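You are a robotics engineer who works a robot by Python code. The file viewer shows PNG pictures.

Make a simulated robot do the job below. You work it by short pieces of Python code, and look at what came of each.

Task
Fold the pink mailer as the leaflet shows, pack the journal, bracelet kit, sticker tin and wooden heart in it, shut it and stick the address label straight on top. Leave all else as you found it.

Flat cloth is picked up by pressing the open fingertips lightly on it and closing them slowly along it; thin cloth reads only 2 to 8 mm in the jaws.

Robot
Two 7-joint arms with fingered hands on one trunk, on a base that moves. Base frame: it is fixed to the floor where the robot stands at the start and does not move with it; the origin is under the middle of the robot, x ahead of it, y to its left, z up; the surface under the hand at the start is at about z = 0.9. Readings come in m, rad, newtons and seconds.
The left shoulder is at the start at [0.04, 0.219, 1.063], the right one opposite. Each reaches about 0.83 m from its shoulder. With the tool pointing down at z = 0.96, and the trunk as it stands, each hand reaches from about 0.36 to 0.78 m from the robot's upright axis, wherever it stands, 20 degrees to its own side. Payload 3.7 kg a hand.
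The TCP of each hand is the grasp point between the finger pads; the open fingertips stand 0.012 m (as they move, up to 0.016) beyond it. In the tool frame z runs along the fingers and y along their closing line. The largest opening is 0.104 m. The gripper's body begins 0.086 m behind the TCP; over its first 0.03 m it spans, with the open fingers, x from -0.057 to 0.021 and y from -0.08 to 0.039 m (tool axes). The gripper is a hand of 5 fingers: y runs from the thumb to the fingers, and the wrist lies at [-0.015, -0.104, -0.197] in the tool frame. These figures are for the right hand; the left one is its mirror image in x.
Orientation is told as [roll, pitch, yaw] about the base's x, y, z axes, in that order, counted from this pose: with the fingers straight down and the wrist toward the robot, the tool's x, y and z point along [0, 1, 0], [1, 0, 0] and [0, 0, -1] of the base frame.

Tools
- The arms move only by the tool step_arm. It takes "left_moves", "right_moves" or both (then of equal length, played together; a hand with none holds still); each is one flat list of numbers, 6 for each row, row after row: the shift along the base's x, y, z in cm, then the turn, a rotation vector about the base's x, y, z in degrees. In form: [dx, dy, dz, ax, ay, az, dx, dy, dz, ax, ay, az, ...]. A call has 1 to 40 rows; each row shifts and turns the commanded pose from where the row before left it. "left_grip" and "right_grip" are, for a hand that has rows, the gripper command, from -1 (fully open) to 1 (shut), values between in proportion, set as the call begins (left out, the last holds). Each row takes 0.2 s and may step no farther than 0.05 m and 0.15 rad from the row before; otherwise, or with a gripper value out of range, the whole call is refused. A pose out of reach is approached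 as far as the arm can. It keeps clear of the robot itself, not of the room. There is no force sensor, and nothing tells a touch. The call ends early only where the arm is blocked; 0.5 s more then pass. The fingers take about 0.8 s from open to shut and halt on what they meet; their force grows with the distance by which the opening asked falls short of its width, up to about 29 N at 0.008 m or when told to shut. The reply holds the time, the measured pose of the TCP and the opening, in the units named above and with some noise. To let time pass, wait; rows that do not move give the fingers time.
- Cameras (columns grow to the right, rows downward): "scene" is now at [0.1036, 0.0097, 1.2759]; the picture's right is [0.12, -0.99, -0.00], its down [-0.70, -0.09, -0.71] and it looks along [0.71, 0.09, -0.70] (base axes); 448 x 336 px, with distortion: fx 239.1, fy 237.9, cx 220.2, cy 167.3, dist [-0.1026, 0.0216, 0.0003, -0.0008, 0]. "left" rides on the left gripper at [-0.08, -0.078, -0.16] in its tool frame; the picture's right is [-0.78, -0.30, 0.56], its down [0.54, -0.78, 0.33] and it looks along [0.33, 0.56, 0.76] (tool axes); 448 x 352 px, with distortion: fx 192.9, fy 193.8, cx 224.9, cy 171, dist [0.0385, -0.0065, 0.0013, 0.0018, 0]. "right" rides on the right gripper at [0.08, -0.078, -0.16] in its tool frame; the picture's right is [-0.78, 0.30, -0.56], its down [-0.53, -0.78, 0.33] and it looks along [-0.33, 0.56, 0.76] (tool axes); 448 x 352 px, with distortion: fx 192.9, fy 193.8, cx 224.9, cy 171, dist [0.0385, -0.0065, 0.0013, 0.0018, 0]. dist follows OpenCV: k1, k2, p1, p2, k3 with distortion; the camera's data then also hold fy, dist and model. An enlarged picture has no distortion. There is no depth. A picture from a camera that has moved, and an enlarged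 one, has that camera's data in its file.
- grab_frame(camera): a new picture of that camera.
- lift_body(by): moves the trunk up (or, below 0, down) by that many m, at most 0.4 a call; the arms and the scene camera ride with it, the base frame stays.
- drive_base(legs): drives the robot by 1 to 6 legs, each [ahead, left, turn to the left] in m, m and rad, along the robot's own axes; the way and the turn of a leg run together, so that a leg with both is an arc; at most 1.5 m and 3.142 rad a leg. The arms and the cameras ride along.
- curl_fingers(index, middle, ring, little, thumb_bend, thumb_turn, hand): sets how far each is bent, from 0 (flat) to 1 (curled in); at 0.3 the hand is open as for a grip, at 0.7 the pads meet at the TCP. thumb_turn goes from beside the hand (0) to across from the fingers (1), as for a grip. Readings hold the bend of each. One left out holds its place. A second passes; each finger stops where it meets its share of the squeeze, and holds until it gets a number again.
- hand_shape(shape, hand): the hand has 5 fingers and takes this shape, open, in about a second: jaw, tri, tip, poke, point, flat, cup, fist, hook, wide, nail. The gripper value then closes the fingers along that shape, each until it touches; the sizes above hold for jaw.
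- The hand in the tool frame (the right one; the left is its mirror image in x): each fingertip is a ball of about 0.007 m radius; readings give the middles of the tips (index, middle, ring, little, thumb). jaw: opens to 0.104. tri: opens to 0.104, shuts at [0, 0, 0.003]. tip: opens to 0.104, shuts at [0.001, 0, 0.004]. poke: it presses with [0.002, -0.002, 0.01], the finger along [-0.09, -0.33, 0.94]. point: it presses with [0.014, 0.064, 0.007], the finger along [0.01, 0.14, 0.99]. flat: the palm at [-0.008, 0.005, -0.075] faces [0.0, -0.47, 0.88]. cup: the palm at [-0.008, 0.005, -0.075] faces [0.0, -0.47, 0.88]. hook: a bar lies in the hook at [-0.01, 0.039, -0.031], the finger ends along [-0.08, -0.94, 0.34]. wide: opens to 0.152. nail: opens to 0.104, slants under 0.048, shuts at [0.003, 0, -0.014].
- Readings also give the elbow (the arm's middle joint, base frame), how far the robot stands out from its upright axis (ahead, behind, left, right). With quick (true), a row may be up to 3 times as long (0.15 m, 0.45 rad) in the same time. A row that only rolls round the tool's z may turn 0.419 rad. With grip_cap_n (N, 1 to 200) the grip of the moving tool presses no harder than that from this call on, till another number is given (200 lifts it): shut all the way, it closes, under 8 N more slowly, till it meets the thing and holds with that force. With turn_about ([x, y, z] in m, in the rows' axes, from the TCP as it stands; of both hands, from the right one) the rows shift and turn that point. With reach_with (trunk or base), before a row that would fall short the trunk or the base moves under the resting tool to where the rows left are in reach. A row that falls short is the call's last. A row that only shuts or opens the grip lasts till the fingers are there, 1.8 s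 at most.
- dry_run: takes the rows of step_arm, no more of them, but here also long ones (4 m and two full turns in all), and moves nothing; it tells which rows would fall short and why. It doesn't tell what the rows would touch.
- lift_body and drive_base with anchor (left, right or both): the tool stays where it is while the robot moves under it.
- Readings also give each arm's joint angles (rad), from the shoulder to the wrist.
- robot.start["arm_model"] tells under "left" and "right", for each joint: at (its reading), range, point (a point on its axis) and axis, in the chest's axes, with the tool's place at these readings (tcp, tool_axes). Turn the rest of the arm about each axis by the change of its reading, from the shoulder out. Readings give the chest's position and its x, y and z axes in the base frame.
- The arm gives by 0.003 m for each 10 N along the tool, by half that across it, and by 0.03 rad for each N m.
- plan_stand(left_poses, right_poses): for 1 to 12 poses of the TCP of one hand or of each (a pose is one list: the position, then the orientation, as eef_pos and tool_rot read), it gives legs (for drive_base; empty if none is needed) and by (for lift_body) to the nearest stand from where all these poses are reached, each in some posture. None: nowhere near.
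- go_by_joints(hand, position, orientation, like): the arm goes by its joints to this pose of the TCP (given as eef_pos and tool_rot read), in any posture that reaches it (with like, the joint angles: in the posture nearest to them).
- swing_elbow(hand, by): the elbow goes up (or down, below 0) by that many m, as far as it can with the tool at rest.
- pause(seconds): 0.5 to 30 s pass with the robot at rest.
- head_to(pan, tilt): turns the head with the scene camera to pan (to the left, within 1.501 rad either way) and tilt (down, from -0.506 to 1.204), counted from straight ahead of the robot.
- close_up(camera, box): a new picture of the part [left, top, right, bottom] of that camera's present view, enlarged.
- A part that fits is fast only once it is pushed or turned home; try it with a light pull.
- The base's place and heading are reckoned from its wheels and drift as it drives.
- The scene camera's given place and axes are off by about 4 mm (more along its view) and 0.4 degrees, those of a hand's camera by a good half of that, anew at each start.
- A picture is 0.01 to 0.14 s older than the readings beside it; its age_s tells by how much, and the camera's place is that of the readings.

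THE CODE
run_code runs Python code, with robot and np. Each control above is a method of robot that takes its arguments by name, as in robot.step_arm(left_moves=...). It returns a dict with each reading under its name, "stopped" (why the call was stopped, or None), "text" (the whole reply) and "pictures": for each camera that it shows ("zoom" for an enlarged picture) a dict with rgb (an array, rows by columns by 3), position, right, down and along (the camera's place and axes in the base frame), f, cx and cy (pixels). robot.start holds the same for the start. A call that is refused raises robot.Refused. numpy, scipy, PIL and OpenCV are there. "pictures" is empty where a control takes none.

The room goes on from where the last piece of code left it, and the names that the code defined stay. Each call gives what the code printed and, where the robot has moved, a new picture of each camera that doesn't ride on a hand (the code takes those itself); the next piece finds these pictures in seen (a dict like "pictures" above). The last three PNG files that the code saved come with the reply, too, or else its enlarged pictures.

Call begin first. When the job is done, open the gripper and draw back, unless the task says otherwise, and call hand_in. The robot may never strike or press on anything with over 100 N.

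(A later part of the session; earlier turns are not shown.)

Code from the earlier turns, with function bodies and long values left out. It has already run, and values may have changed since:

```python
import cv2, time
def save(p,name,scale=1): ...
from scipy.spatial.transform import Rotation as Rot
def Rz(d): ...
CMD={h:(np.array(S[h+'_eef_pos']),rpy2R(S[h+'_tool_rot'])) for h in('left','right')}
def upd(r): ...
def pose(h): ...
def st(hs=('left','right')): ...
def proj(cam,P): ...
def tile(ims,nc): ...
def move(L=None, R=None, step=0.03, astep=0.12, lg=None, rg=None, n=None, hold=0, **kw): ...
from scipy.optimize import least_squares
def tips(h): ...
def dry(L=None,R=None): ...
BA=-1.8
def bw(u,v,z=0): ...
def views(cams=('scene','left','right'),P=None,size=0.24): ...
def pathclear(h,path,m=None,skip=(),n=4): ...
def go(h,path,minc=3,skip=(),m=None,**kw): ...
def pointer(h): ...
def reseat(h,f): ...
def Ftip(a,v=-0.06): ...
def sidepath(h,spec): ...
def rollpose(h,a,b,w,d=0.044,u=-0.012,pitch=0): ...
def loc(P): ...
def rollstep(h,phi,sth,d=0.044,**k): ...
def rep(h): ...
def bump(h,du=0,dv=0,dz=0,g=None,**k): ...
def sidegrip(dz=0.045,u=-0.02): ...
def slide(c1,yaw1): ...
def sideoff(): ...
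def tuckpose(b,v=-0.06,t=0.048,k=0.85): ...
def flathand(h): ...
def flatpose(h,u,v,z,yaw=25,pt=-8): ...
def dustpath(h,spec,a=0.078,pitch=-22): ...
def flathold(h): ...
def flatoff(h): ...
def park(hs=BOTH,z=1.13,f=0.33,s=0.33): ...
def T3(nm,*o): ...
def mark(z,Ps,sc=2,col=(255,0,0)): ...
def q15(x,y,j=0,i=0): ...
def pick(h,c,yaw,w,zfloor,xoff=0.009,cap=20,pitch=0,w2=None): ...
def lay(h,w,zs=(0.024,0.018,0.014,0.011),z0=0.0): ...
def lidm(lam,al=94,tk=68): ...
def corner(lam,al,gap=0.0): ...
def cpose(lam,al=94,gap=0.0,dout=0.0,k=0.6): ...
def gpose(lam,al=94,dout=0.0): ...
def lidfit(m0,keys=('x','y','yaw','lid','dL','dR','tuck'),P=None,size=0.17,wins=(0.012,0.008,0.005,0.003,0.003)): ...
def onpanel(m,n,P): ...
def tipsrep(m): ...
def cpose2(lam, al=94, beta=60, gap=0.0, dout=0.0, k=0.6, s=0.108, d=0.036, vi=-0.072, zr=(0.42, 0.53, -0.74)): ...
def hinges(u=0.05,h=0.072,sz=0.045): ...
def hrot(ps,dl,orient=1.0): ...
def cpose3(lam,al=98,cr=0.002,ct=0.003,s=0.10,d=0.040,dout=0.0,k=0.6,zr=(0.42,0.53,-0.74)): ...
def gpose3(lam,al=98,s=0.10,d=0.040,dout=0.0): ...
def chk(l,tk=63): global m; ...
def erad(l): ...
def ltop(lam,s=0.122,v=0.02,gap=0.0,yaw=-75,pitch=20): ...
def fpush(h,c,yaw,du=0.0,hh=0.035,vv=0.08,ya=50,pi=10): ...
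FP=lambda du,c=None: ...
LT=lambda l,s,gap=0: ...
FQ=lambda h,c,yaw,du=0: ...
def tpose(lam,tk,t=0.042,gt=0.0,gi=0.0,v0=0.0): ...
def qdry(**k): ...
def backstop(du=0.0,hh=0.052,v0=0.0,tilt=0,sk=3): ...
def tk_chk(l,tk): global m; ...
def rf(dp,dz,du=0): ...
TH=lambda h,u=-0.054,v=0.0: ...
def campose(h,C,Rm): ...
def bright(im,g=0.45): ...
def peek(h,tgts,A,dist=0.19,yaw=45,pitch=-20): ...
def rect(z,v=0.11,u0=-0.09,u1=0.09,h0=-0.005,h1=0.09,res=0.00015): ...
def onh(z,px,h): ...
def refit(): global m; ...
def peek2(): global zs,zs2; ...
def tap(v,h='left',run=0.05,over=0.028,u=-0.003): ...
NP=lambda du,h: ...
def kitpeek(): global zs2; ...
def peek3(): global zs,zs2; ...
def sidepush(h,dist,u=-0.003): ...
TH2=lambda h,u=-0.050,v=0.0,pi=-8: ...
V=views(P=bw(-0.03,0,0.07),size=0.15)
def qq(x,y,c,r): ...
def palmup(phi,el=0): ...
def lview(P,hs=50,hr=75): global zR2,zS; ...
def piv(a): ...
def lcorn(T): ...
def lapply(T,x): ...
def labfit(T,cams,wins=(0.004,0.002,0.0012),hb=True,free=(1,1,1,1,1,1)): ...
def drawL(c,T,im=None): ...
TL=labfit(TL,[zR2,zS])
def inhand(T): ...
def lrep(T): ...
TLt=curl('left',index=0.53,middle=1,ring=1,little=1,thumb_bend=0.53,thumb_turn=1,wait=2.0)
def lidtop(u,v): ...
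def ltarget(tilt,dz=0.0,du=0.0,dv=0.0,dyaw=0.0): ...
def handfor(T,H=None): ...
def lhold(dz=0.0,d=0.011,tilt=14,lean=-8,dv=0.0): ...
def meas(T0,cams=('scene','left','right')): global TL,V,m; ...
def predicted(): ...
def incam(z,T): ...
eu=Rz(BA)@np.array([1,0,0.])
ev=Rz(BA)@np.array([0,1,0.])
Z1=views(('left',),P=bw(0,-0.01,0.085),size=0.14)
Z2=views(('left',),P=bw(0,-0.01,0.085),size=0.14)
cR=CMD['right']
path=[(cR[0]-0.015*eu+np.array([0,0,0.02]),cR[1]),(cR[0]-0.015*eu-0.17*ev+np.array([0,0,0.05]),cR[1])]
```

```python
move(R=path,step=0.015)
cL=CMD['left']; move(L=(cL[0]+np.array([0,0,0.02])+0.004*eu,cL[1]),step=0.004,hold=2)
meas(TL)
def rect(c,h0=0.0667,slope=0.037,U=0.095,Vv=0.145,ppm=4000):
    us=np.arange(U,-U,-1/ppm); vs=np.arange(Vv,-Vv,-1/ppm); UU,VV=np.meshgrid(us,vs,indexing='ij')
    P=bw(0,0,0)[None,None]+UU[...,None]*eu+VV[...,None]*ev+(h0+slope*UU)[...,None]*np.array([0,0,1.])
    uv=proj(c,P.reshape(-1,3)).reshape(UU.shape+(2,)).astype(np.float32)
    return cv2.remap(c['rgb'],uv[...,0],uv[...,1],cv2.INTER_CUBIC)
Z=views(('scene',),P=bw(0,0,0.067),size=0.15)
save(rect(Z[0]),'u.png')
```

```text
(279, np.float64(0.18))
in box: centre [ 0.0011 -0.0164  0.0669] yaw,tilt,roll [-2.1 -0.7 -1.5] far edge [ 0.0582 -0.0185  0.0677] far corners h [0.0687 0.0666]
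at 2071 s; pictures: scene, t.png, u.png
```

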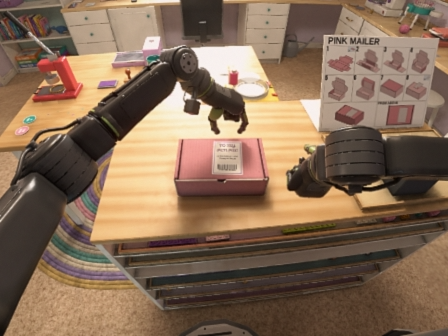

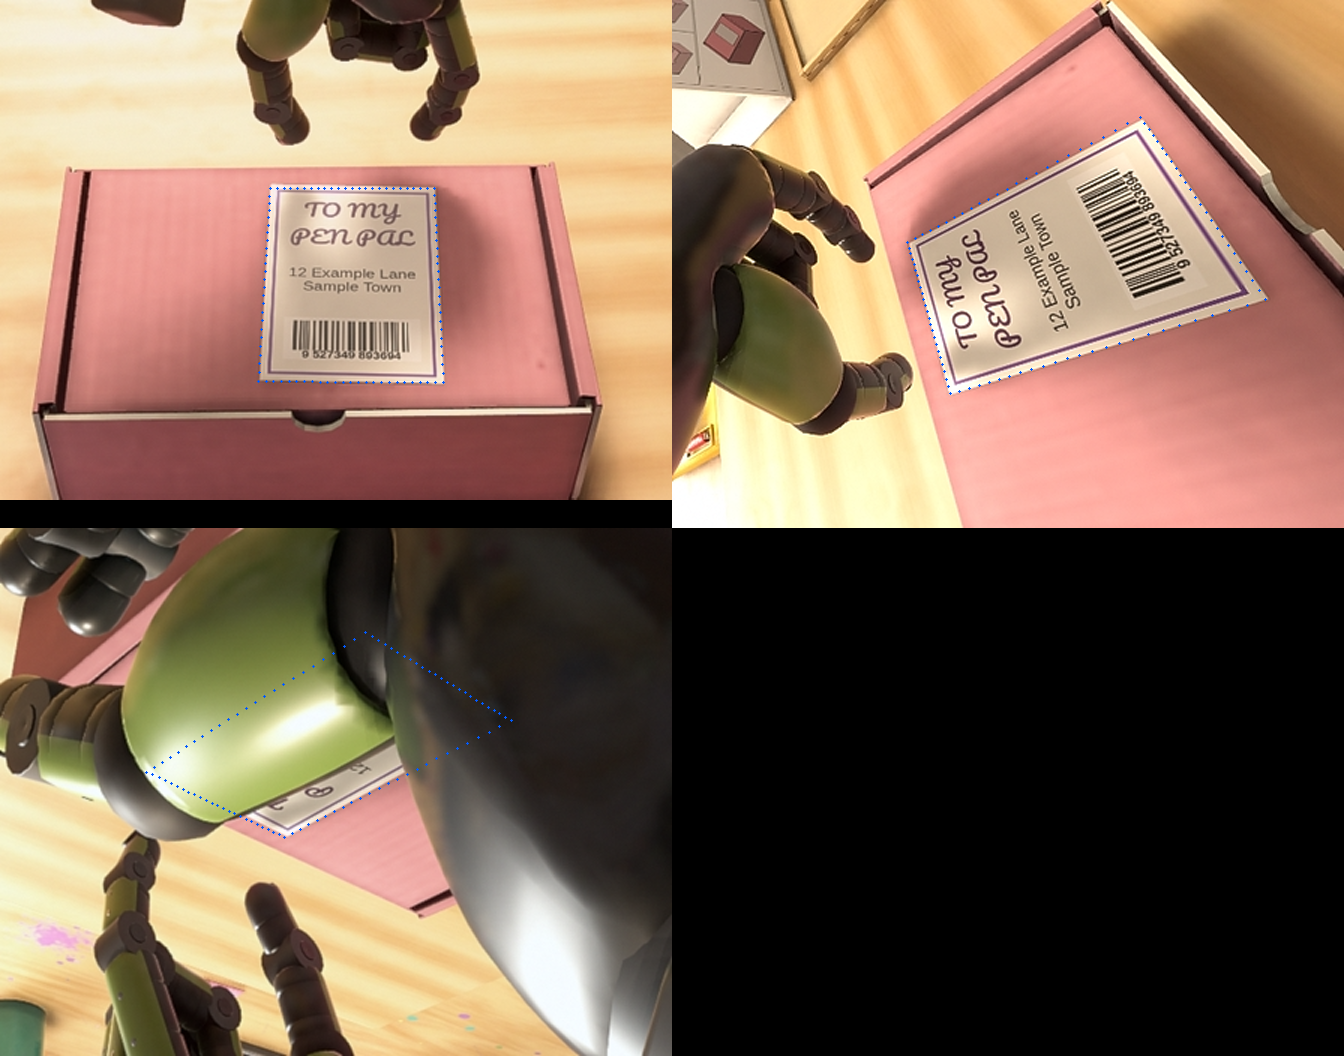

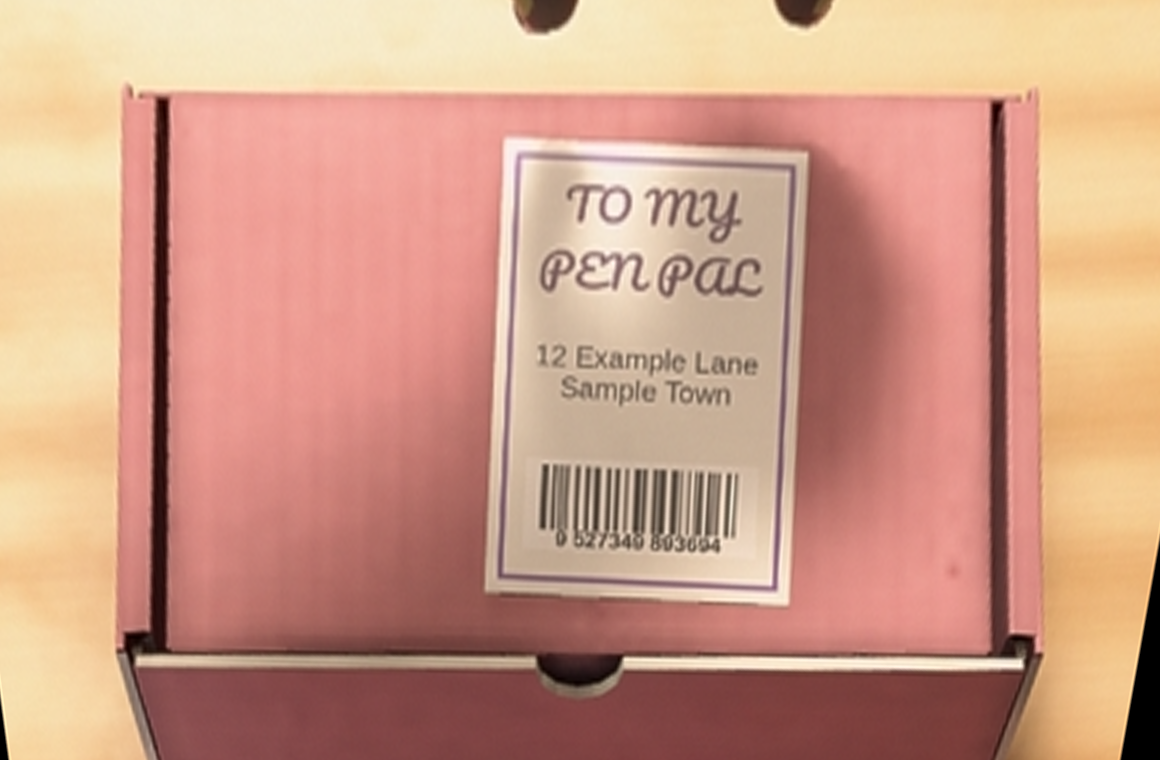

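```python
def lpose(u,v,h,dyaw=0.0,lean=-8):
    p,Rm=lhold(dz=0,d=0.0,tilt=0,lean=lean); Rm=Rz(dyaw)@Rm
    return (bw(u,v,h)-Rm@((TLt[0]+TLt[4])/2),Rm)
def lmeas(show=False):
    global TL,V
    V=views(('scene','left'),P=bw(0,-0.01,0.07),size=0.14)
    TL=labfit(TL,V,wins=(0.003,0.002,0.0012))
    e=Rot.from_matrix(Rz(-BA)@TL[1]).as_euler('ZYX',degrees=True)
    print('  label',loc(TL[0]).round(4),e.round(1),labfit.res,'tips h',[round(loc(t)[2],4) for t in np.array(tips('left'))[[0,4]]])
    if show: save(tile([drawL(z,TL) for z in V],2),'t.png')
    return loc(TL[0]),e[0]
go('left',[lpose(0.001,-0.0168,0.095),lpose(0.001,-0.0168,0.082)],minc=0,step=0.01,hold=2)
lmeas(True)
```

```text
label [-0.0002 -0.0165  0.0684] [-2.1 -0.3  0.8] (189, np.float64(0.11)) tips h [np.float64(0.0803), np.float64(0.0803)]
at 2073 s; pictures: scene, t.png
```

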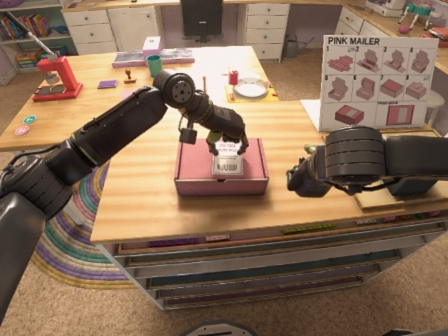

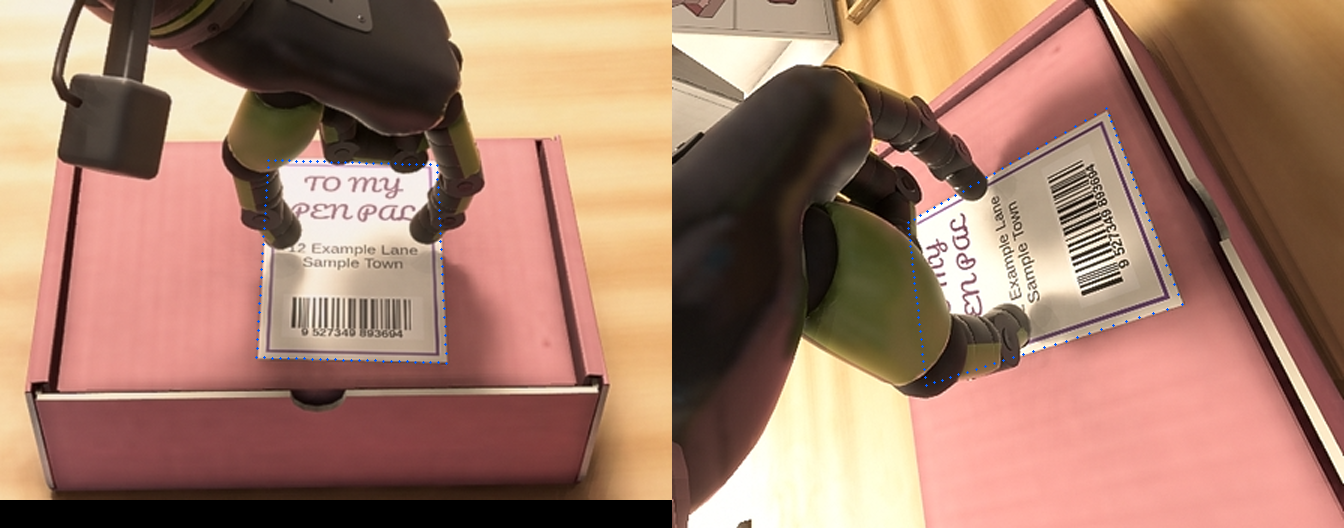

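```python
c0,y0=lmeas()
for h in (0.078,0.077,0.076,0.075):
    move(L=lpose(0.001,-0.0168,h+0.003),step=0.003)
    move(L=lpose(0.001,-0.0168,h),step=0.001,hold=1)
    th=[round(loc(t)[2],4) for t in np.array(tips('left'))[[0,4]]]
    move(L=lpose(0.001,-0.0193,h,2.0),n=4,hold=1)
    th2=[round(loc(t)[2],4) for t in np.array(tips('left'))[[0,4]]]
    move(L=lpose(0.001,-0.0193,h+0.004,2.0),step=0.002,hold=1)
    print(h,th,th2); c1,y1=lmeas(True)
    if abs(y1-y0)>0.6 or np.linalg.norm((c1-c0)[:2])>0.0015: break
```

```text
label [-0.0002 -0.0164  0.0685] [-2.1 -0.3  0.8] (189, np.float64(0.13)) tips h [np.float64(0.0803), np.float64(0.0803)]
0.078 [np.float64(0.0767), np.float64(0.0767)] [np.float64(0.0767), np.float64(0.0768)]
  label [ 0.0014 -0.0164  0.0668] [-2.  -0.5  1.1] (174, np.float64(0.12)) tips h [np.float64(0.081), np.float64(0.0811)]
at 2077 s; pictures: scene, t.png
```

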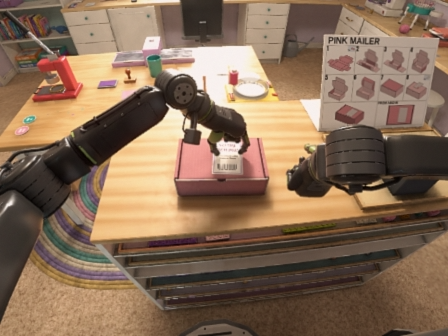

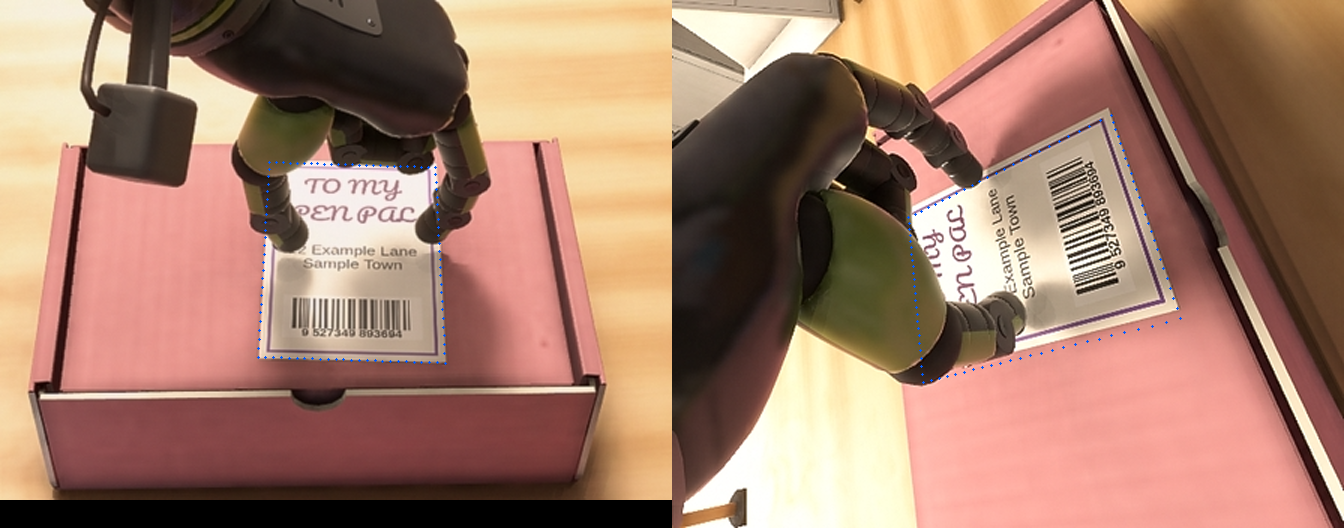

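```python
def line(G,a0,a1,b,w,vert,sg):
    xs=[];ys=[]
    for a in range(a0,a1,4):
        pr=(G[a,b-w:b+w+1] if vert else G[b-w:b+w+1,a]); g=np.gradient(pr)*sg; j=int(g[1:-1].argmax())+1
        d=0.5*(g[j-1]-g[j+1])/(g[j-1]-2*g[j]+g[j+1]+1e-9); xs.append(a); ys.append(b-w+j+np.clip(d,-1,1))
    xs=np.array(xs,float);ys=np.array(ys); s=least_squares(lambda p:p[0]*(xs-xs.mean())+p[1]-ys,[0,np.median(ys)],loss='cauchy',f_scale=0.7)
    ang=np.degrees(np.arctan(s.x[0]))*(1 if vert else -1)
    return ang,s.x[1],np.median(np.abs(s.fun))
def smeas(show=True):
    global RI
    Z=views(('scene',),P=bw(0,0,0.067),size=0.15); RI=rect(Z[0]); G=cv2.GaussianBlur(RI.astype(np.float32)[...,1:].mean(2),(0,0),1.5)
    near=line(G,505,775,602,16,False,-1); lf=line(G,420,585,492,18,True,1); rt=line(G,420,590,797,18,True,-1)
    fw=line(G,160,520,657,9,False,1); fw2=line(G,640,1000,659,9,False,1)
    boxy=-np.degrees(np.arctan((fw2[1]-fw[1])/480))
    gl=line(G,330,620,168,10,True,1); gr=line(G,330,620,992,10,True,-1); cv=(gl[1]+gr[1])/2
    print('label near/left/right deg %.2f %.2f %.2f | box %.2f | v at near half %.1f mm, near gap %.1f mm | box cv %.1f fw %.1f'%(near[0],lf[0],rt[0],boxy,(cv-(lf[1]+rt[1])/2)/4,((fw[1]+fw2[1])/2-near[1])/4,cv,(fw[1]+fw2[1])/2))
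    if show: save(RI,'u.png')
    return (near[0]+lf[0]+rt[0])/3-boxy,(cv-(lf[1]+rt[1])/2)/4,boxy
a0=smeas()
for h in (0.077,0.076,0.075,0.074):
    move(L=lpose(0.001,-0.0168,h+0.004),step=0.003)
    move(L=lpose(0.001,-0.0168,h),step=0.001,hold=1)
    th=[round(float(loc(t)[2]),4) for t in np.array(tips('left'))[[0,4]]]
    move(L=lpose(0.001,-0.0193,h,2.0),n=4,hold=1)
    th2=[round(float(loc(t)[2]),4) for t in np.array(tips('left'))[[0,4]]]
    move(L=lpose(0.001,-0.0193,h+0.005,2.0),step=0.002,hold=1)
    print(h,th,th2); a1=smeas()
    if abs(a1[0]-a0[0])>0.5 or abs(a1[1]-a0[1])>1 or abs(a1[2]-a0[2])>0.5: break
```

```text
label near/left/right deg -2.66 -2.66 -2.49 | box -0.19 | v at near half -15.4 mm, near gap 14.6 mm | box cv 578.6 fw 656.3
0.077 [0.0763, 0.0766] [0.0749, 0.0758]
label near/left/right deg -2.64 -2.65 -2.48 | box -0.20 | v at near half -15.4 mm, near gap 14.6 mm | box cv 578.9 fw 656.2
0.076 [0.0752, 0.076] [0.0753, 0.0757]
label near/left/right deg -2.57 -2.65 -2.48 | box -0.20 | v at near half -15.4 mm, near gap 14.5 mm | box cv 578.9 fw 656.2
0.075 [0.0755, 0.0771] [0.0774, 0.0758]
label near/left/right deg -2.67 -2.66 -2.47 | box -0.19 | v at near half -15.4 mm, near gap 14.5 mm | box cv 579.1 fw 656.3
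0.074 [0.0748, 0.0758] [0.0753, 0.0758]
label near/left/right deg -2.61 -2.66 -2.49 | box -0.19 | v at near half -15.4 mm, near gap 14.6 mm | box cv 578.9 fw 656.2
at 2096 s; pictures: scene, u.png
```

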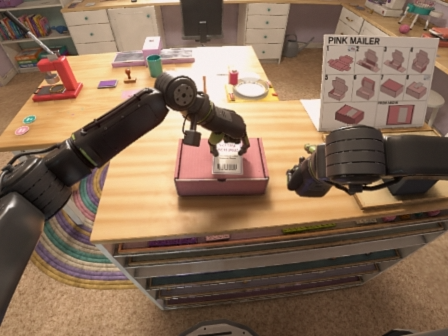

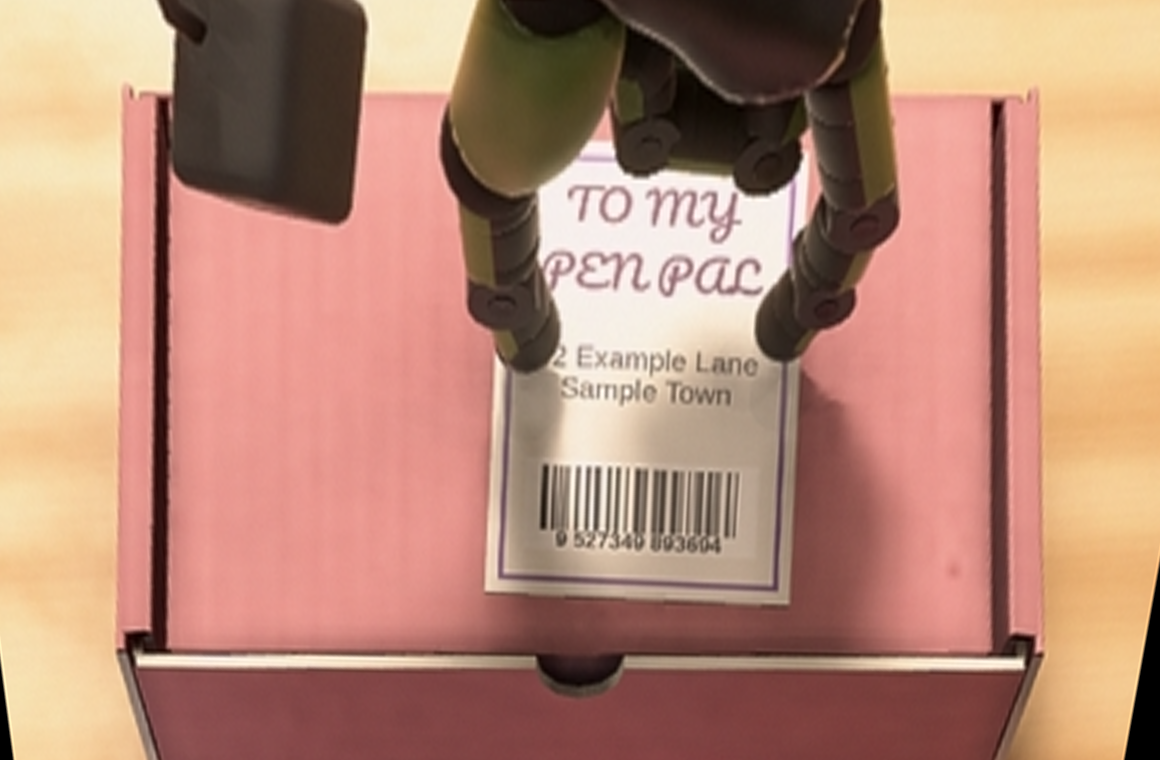

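```python
for h in (0.0725,0.071,0.069):
    move(L=lpose(0.001,-0.0168,0.080),step=0.003)
    move(L=lpose(0.001,-0.0168,h),step=0.0015,hold=1)
    th=[loc(t).round(4) for t in np.array(tips('left'))[[0,4]]]
    move(L=lpose(0.001,-0.0193,h,2.4),n=4,hold=1)
    th2=[loc(t).round(4) for t in np.array(tips('left'))[[0,4]]]
    move(L=lpose(0.001,-0.0193,0.082,2.4),step=0.002,hold=1)
    print(h,th,th2); a1=smeas()
    if abs(a1[0]-a0[0])>0.5 or abs(a1[1]-a0[1])>1 or abs(a1[2]-a0[2])>0.5: break
```

```text
err left [-1.   2.1  4.9] 0.9
  err left [-1.1  0.5  4.9] 0.6
0.0725 [array([ 0.0003, -0.0447,  0.0769]), array([-0.0007,  0.0162,  0.0775])] [array([ 0.0012, -0.0496,  0.0766]), array([-0.0011,  0.0096,  0.0763])]
label near/left/right deg -2.63 -2.64 -2.49 | box -0.20 | v at near half -15.4 mm, near gap 14.6 mm | box cv 579.1 fw 656.1
  err left [-0.4  1.3  5.3] 0.8
  err left [-0.9  1.7  3.9] 0.4
0.071 [array([ 0.0007, -0.0448,  0.0761]), array([-0.0002,  0.0155,  0.076 ])] [array([ 0.0024, -0.0481,  0.0756]), array([-0.0051,  0.011 ,  0.0742])]
label near/left/right deg -2.63 -2.64 -2.47 | box -0.22 | v at near half -15.4 mm, near gap 14.6 mm | box cv 578.6 fw 656.3
  err left [ 0.2 -0.   6.1] 0.6
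  err left [-1.1  1.3  6.8] 0.5
0.069 [array([ 0.0016, -0.0464,  0.0749]), array([0.0006, 0.0119, 0.0758])] [array([ 0.0025, -0.0461,  0.0762]), array([-0.0043,  0.0083,  0.0765])]
label near/left/right deg -2.63 -2.62 -2.47 | box -0.23 | v at near half -15.4 mm, near gap 14.6 mm | box cv 579.1 fw 656.5
at 2113 s; pictures: scene, u.png
```

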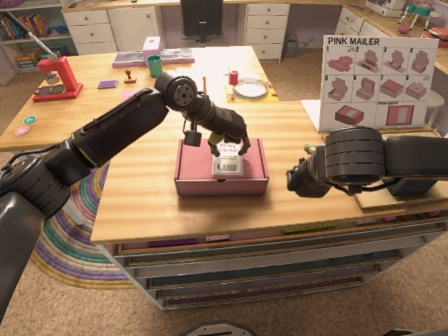

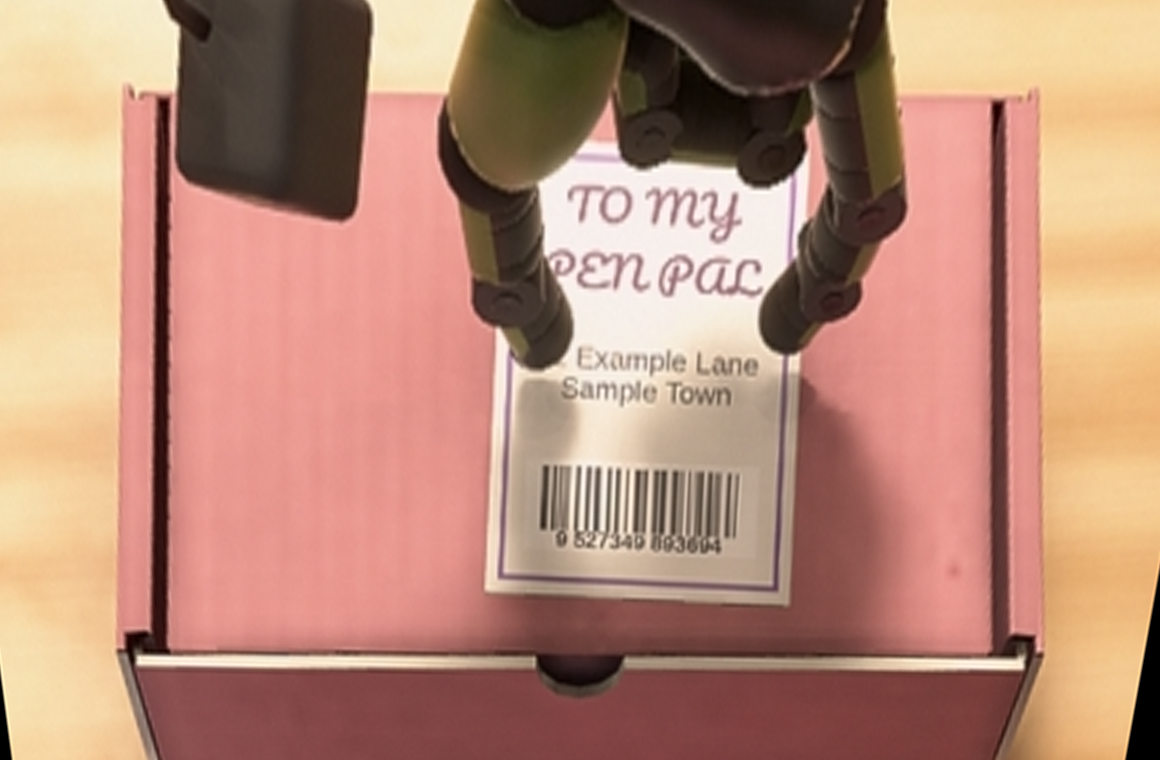

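```python
def pressat(u,v,dh=0.005):
    h=0.076+0.03*u
    move(L=[lpose(u,v,h+0.010,-2.4)],step=0.015)
    move(L=lpose(u,v,h+0.001,-2.4),step=0.004)
    move(L=lpose(u,v,h-dh,-2.4),step=0.002,hold=6)
    t=[loc(t).round(4) for t in np.array(tips('left'))[[0,4]]]
    move(L=lpose(u,v,h+0.010,-2.4),step=0.004)
    print(u,v,t)
for u in (0.024,0.048,-0.024,-0.047):
    pressat(u,-0.0168-u*np.tan(np.radians(2.4)))
a1=smeas()
```

```text
err left [-1.7 -0.8  6.9] 0.6
0.024 -0.017805898032978936 [array([ 0.0223, -0.0489,  0.0773]), array([0.0228, 0.0097, 0.0769])]
  err left [-1.8  0.7  5.6] 0.7
0.048 -0.018811796065957873 [array([ 0.0456, -0.0473,  0.0777]), array([0.0465, 0.0119, 0.078 ])]
  err left [-1.3 -0.7  4.3] 0.5
-0.024 -0.015794101967021062 [array([-0.0258, -0.0457,  0.0744]), array([-0.0247,  0.0129,  0.0754])]
  err left [-0.9 -1.5  6.1] 0.5
-0.047 -0.014830116352082912 [array([-0.0486, -0.0461,  0.0743]), array([-0.0463,  0.0134,  0.0746])]
label near/left/right deg -2.66 -8.02 4.77 | box -0.20 | v at near half -14.8 mm, near gap 14.6 mm | box cv 579.2 fw 656.5
at 2134 s; pictures: scene, u.png
```

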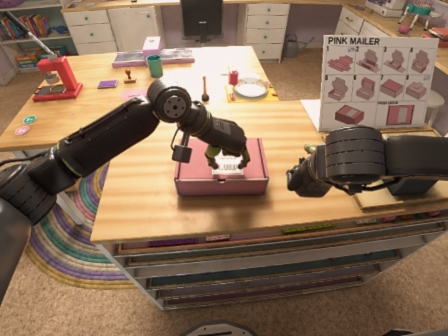

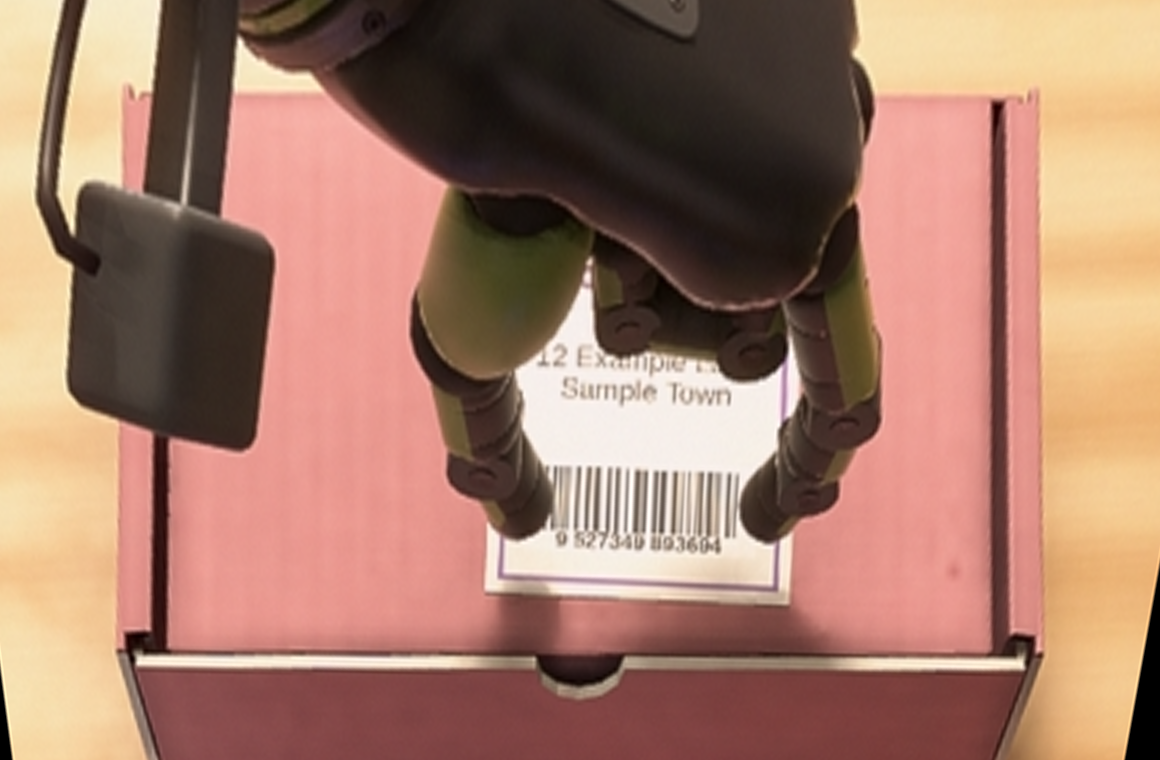

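```python
for u in (-0.042,0.0,0.042):
    pressat(u,-0.0168+0.0295-u*np.tan(np.radians(2.4)))
move(L=lpose(0.06,0.02,0.13,-2.4),step=0.015)
move(L=lpose(0.10,0.10,0.15,-2.4),step=0.02,hold=2)
a1=smeas()
g=robot.grab_frame(camera='left')['pictures']['left']; save(g['rgb'],'raw.png')
```

```text
err left [-0.5 -0.9  4.7] 0.4
-0.042 0.014460321557713141 [array([-0.0433, -0.0156,  0.0741]), array([-0.042 ,  0.0433,  0.0747])]
0.0 0.0127 [array([-0.002 , -0.0161,  0.0752]), array([-0.0015,  0.0392,  0.0755])]
  err left [-0.9  0.6  6.1] 0.5
0.042 0.010939678442286858 [array([ 0.041 , -0.0191,  0.0778]), array([0.0423, 0.0415, 0.0775])]
label near/left/right deg -2.73 -2.57 -2.60 | box -0.24 | v at near half -17.6 mm, near gap 14.6 mm | box cv 579.8 fw 656.3
at 2152 s; pictures: scene, u.png, raw.png
```

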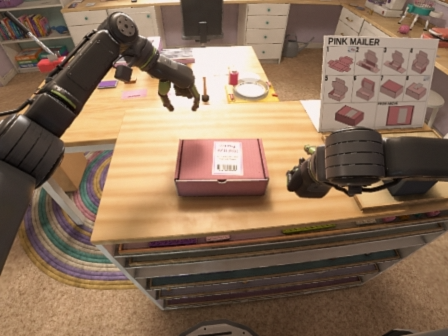

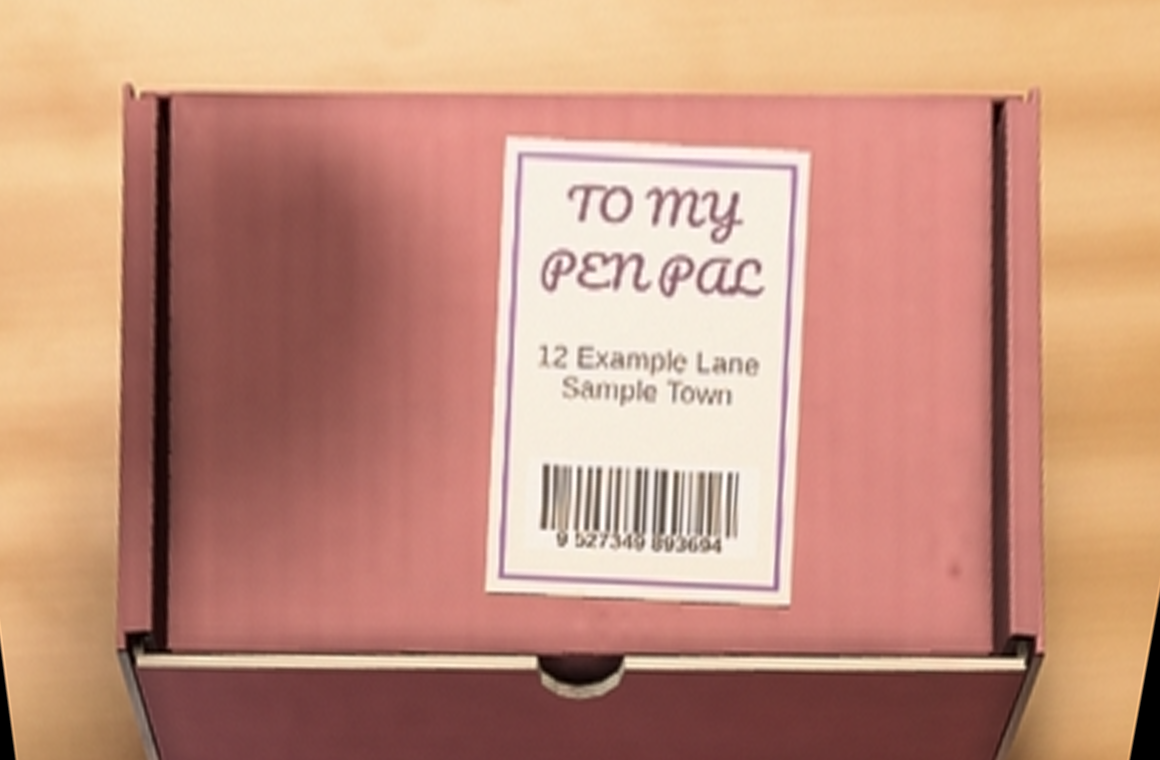

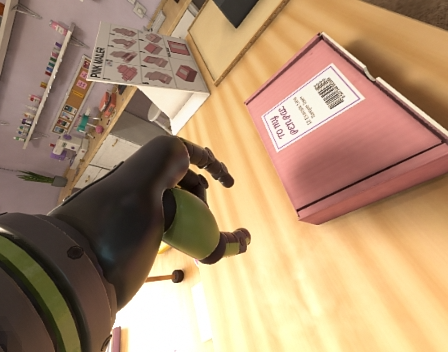

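```python
def ipose(u,v,h,roll=10):
    p,Rm=lhold(dz=0,d=0.0,tilt=0); Rm=Rot.from_rotvec(eu*np.radians(roll)).as_matrix()@Rm
    return (bw(u,v,h)-Rm@TLt[0],Rm)
p,Rm=ipose(-0.04,-0.012,0.085); print([loc(p+Rm@t).round(4) for t in TLt])
go('left',[ipose(0.0,0.0,0.13),ipose(-0.04,-0.012,0.085)],minc=0,step=0.015,hold=1)
move(L=ipose(-0.04,-0.012,0.073),step=0.002,hold=2); print(loc(tips('left')[0]).round(4))
move(L=ipose(-0.04,-0.020,0.073),step=0.0015,hold=2); print(loc(tips('left')[0]).round(4))
move(L=ipose(-0.04,-0.020,0.09),step=0.003,hold=1)
move(L=ipose(0.08,0.08,0.15),step=0.02,hold=2)
a1=smeas()
```

```text
[array([-0.04 , -0.012,  0.085]), array([-0.0359,  0.0162,  0.1536]), array([-0.0223,  0.0188,  0.1593]), array([-0.0127,  0.0191,  0.1659]), array([-0.04  ,  0.0458,  0.0952])]
[-0.04   -0.0107  0.0734]
[-0.0388 -0.0168  0.0736]
label near/left/right deg -2.45 -2.70 -2.48 | box -0.23 | v at near half -17.6 mm, near gap 14.6 mm | box cv 579.1 fw 656.4
at 2163 s; pictures: scene, u.png
```

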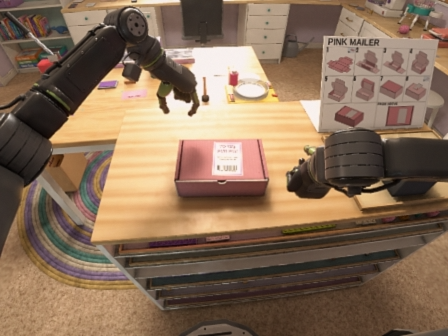

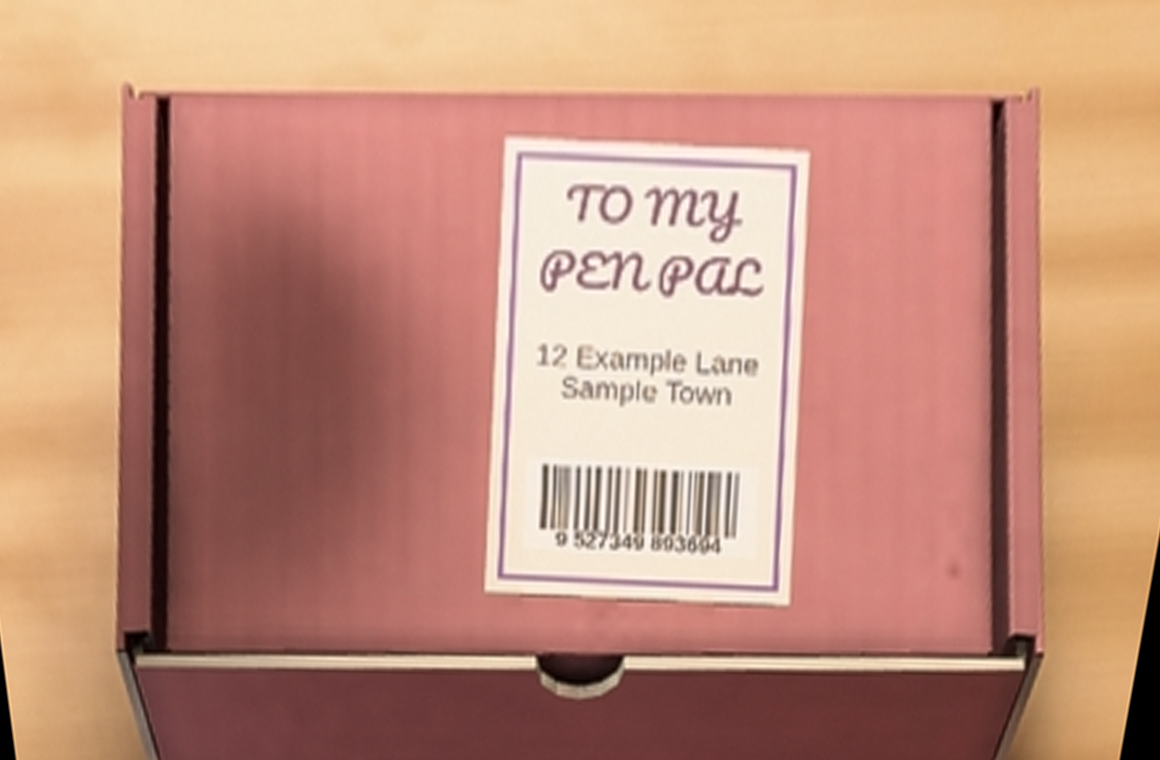

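```python
go('left',[ipose(0.0,0.0,0.13),ipose(-0.04,-0.012,0.085)],minc=0,step=0.015,hold=1)
move(L=ipose(-0.04,-0.012,0.0705),step=0.002,hold=2); print(loc(tips('left')[0]).round(4))
move(L=ipose(-0.04,-0.021,0.0705),step=0.0015,hold=2); print(loc(tips('left')[0]).round(4))
move(L=ipose(-0.04,-0.021,0.09),step=0.003,hold=1)
move(L=ipose(0.08,0.08,0.15),step=0.02,hold=2)
a1=smeas()
```

```text
err left [ 0.1 -0.8  4.4] 0.3
[-0.0392 -0.012   0.0746]
[-0.0403 -0.0251  0.0733]
label near/left/right deg -2.68 -2.53 -2.63 | box -0.26 | v at near half -17.6 mm, near gap 14.6 mm | box cv 579.4 fw 656.4
at 2174 s; pictures: scene, u.png
```

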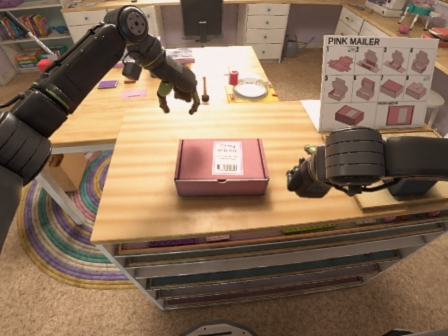

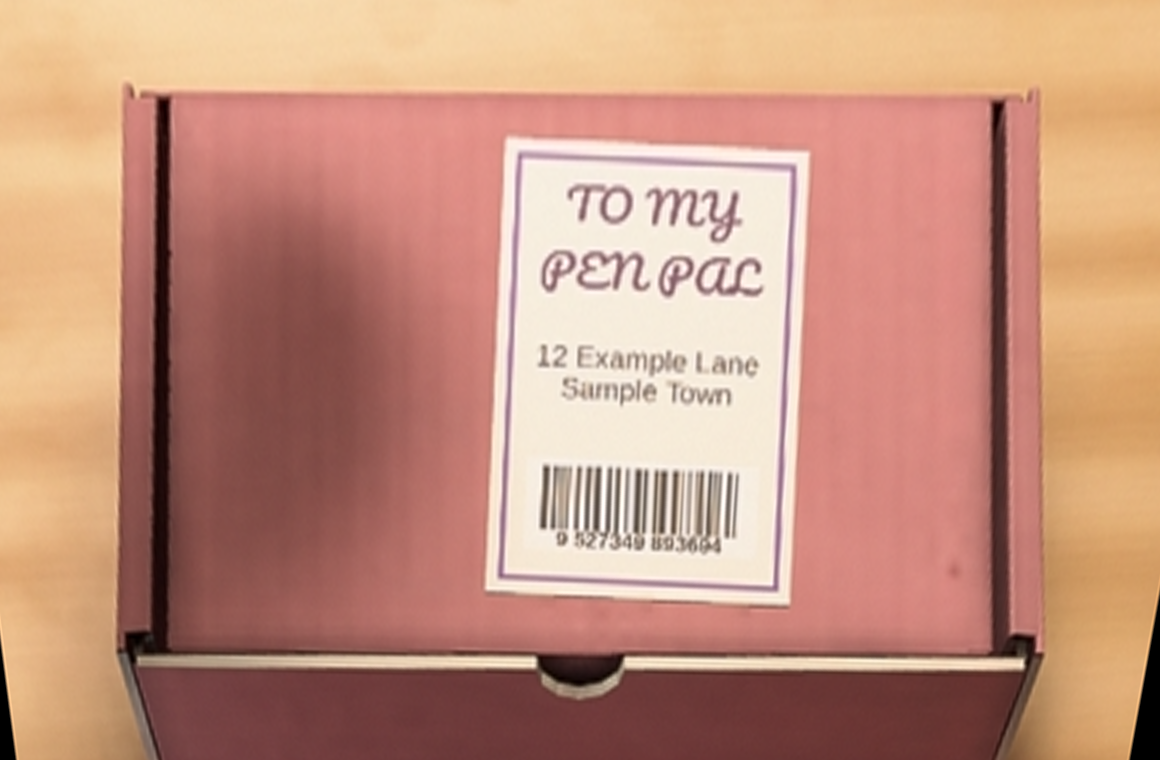

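```python
cR=CMD['right']; cL=CMD['left']
pR=(cR[0]+np.array([0,-0.04,0.08]),cR[1]); pL=(cL[0]+np.array([-0.08,0.16,0.08]),cL[1])
print(qdry(R=pR),qdry(L=pL))
if qdry(R=pR)[0] and qdry(L=pL)[0]:
    move(R=pR,L=pL,step=0.02)
    upd(robot.hand_shape(shape='jaw',hand='left')); upd(robot.hand_shape(shape='jaw',hand='right'))
    upd(robot.step_arm(left_moves=[0]*12,right_moves=[0]*12,left_grip=-1,right_grip=-1,grip_cap_n=200))
st()
```

```text
(True, 'every row is in reach\n') (True, 'every row is in reach\n')
left [0.537  0.5719 1.142 ] [  9.2   8.3 -88.5] w 0.1027 elb [0.2972, 0.7814, 1.212] q [1.461, 0.698, -0.939, 1.395, 1.679, -1.67, -0.888]
right [0.4277 0.0976 1.1266] [ -0.4  69.6 170.1] w 0.1028 elb [0.1772, -0.1333, 1.2461] q [1.696, 1.164, -1.401, 2.424, -1.888, 1.623, 1.384]
t 2179.3 stopped None base [-0.0016, 0.3688, -0.004] chest [0.0026, 0.3719, 1.225]
at 2179 s; pictures: scene
```

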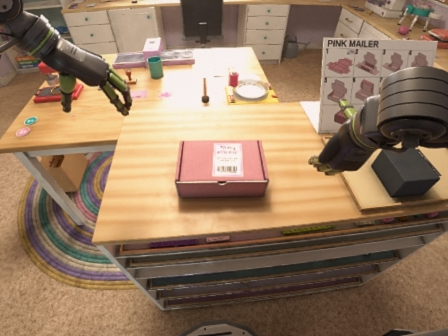

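```python
cR=CMD['right']=(pose('right')[0],pose('right')[1])
pR=(cR[0]+np.array([0.0,-0.10,0.10]),cR[1]); ok=qdry(R=pR); print(ok)
if ok[0]: move(R=pR,step=0.02)
upd(robot.pause(seconds=10))
a1=smeas(False)
Z=views(('scene',),P=bw(0,0,0.04),size=0.17)
upd(robot.head_to(pan=-0.6,tilt=0.8)); g=robot.grab_frame(camera='scene')['pictures']['scene']
upd(robot.head_to(pan=-0.1,tilt=0.85))
save(tile([Z[0]['rgb'],g['rgb'],robot.start['pictures']['scene']['rgb']],2),'t.png'); st()
```

```text
(True, 'every row is in reach\n')
label near/left/right deg -2.58 -2.82 -2.50 | box -0.25 | v at near half -17.6 mm, near gap 14.6 mm | box cv 579.2 fw 656.6
left [0.537  0.5715 1.142 ] [  9.2   8.3 -88.5] w 0.1027 elb [0.2968, 0.7758, 1.2081] q [1.475, 0.693, -0.937, 1.384, 1.681, -1.682, -0.887]
right [ 0.4273 -0.0029  1.2237] [ -0.5  69.5 170.1] w 0.1028 elb [0.1116, -0.1541, 1.2483] q [1.852, 1.365, -1.196, 2.176, -1.621, 1.744, 0.929]
t 2194.0 stopped None base [-0.0016, 0.3688, -0.004] chest [0.0027, 0.3693, 1.2185]
at 2194 s; pictures: scene, t.png
```

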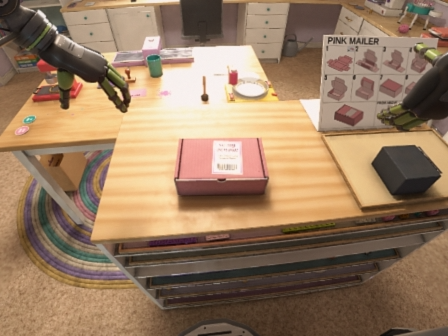

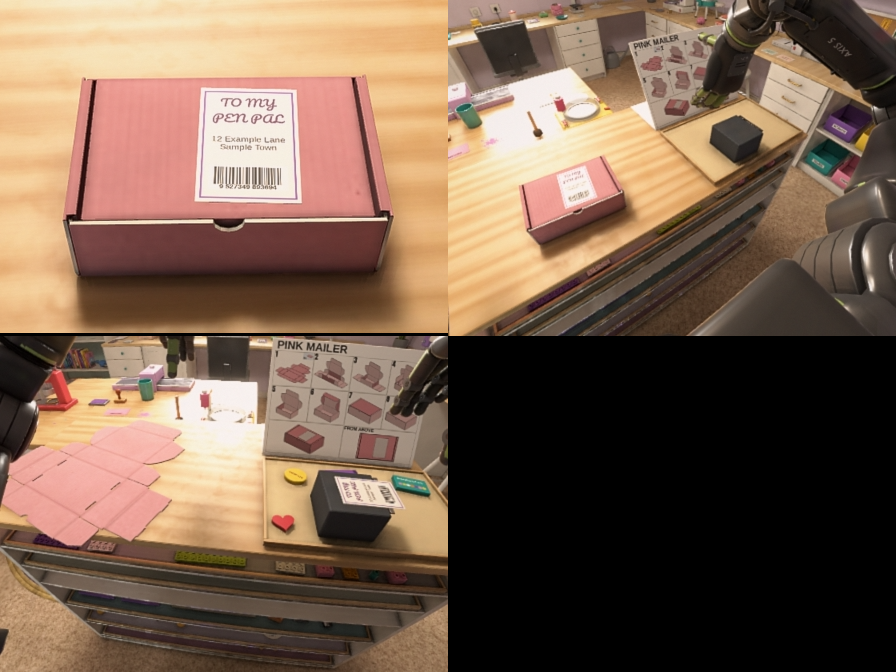

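Request:
hand_in()

```text
Handed in.
```

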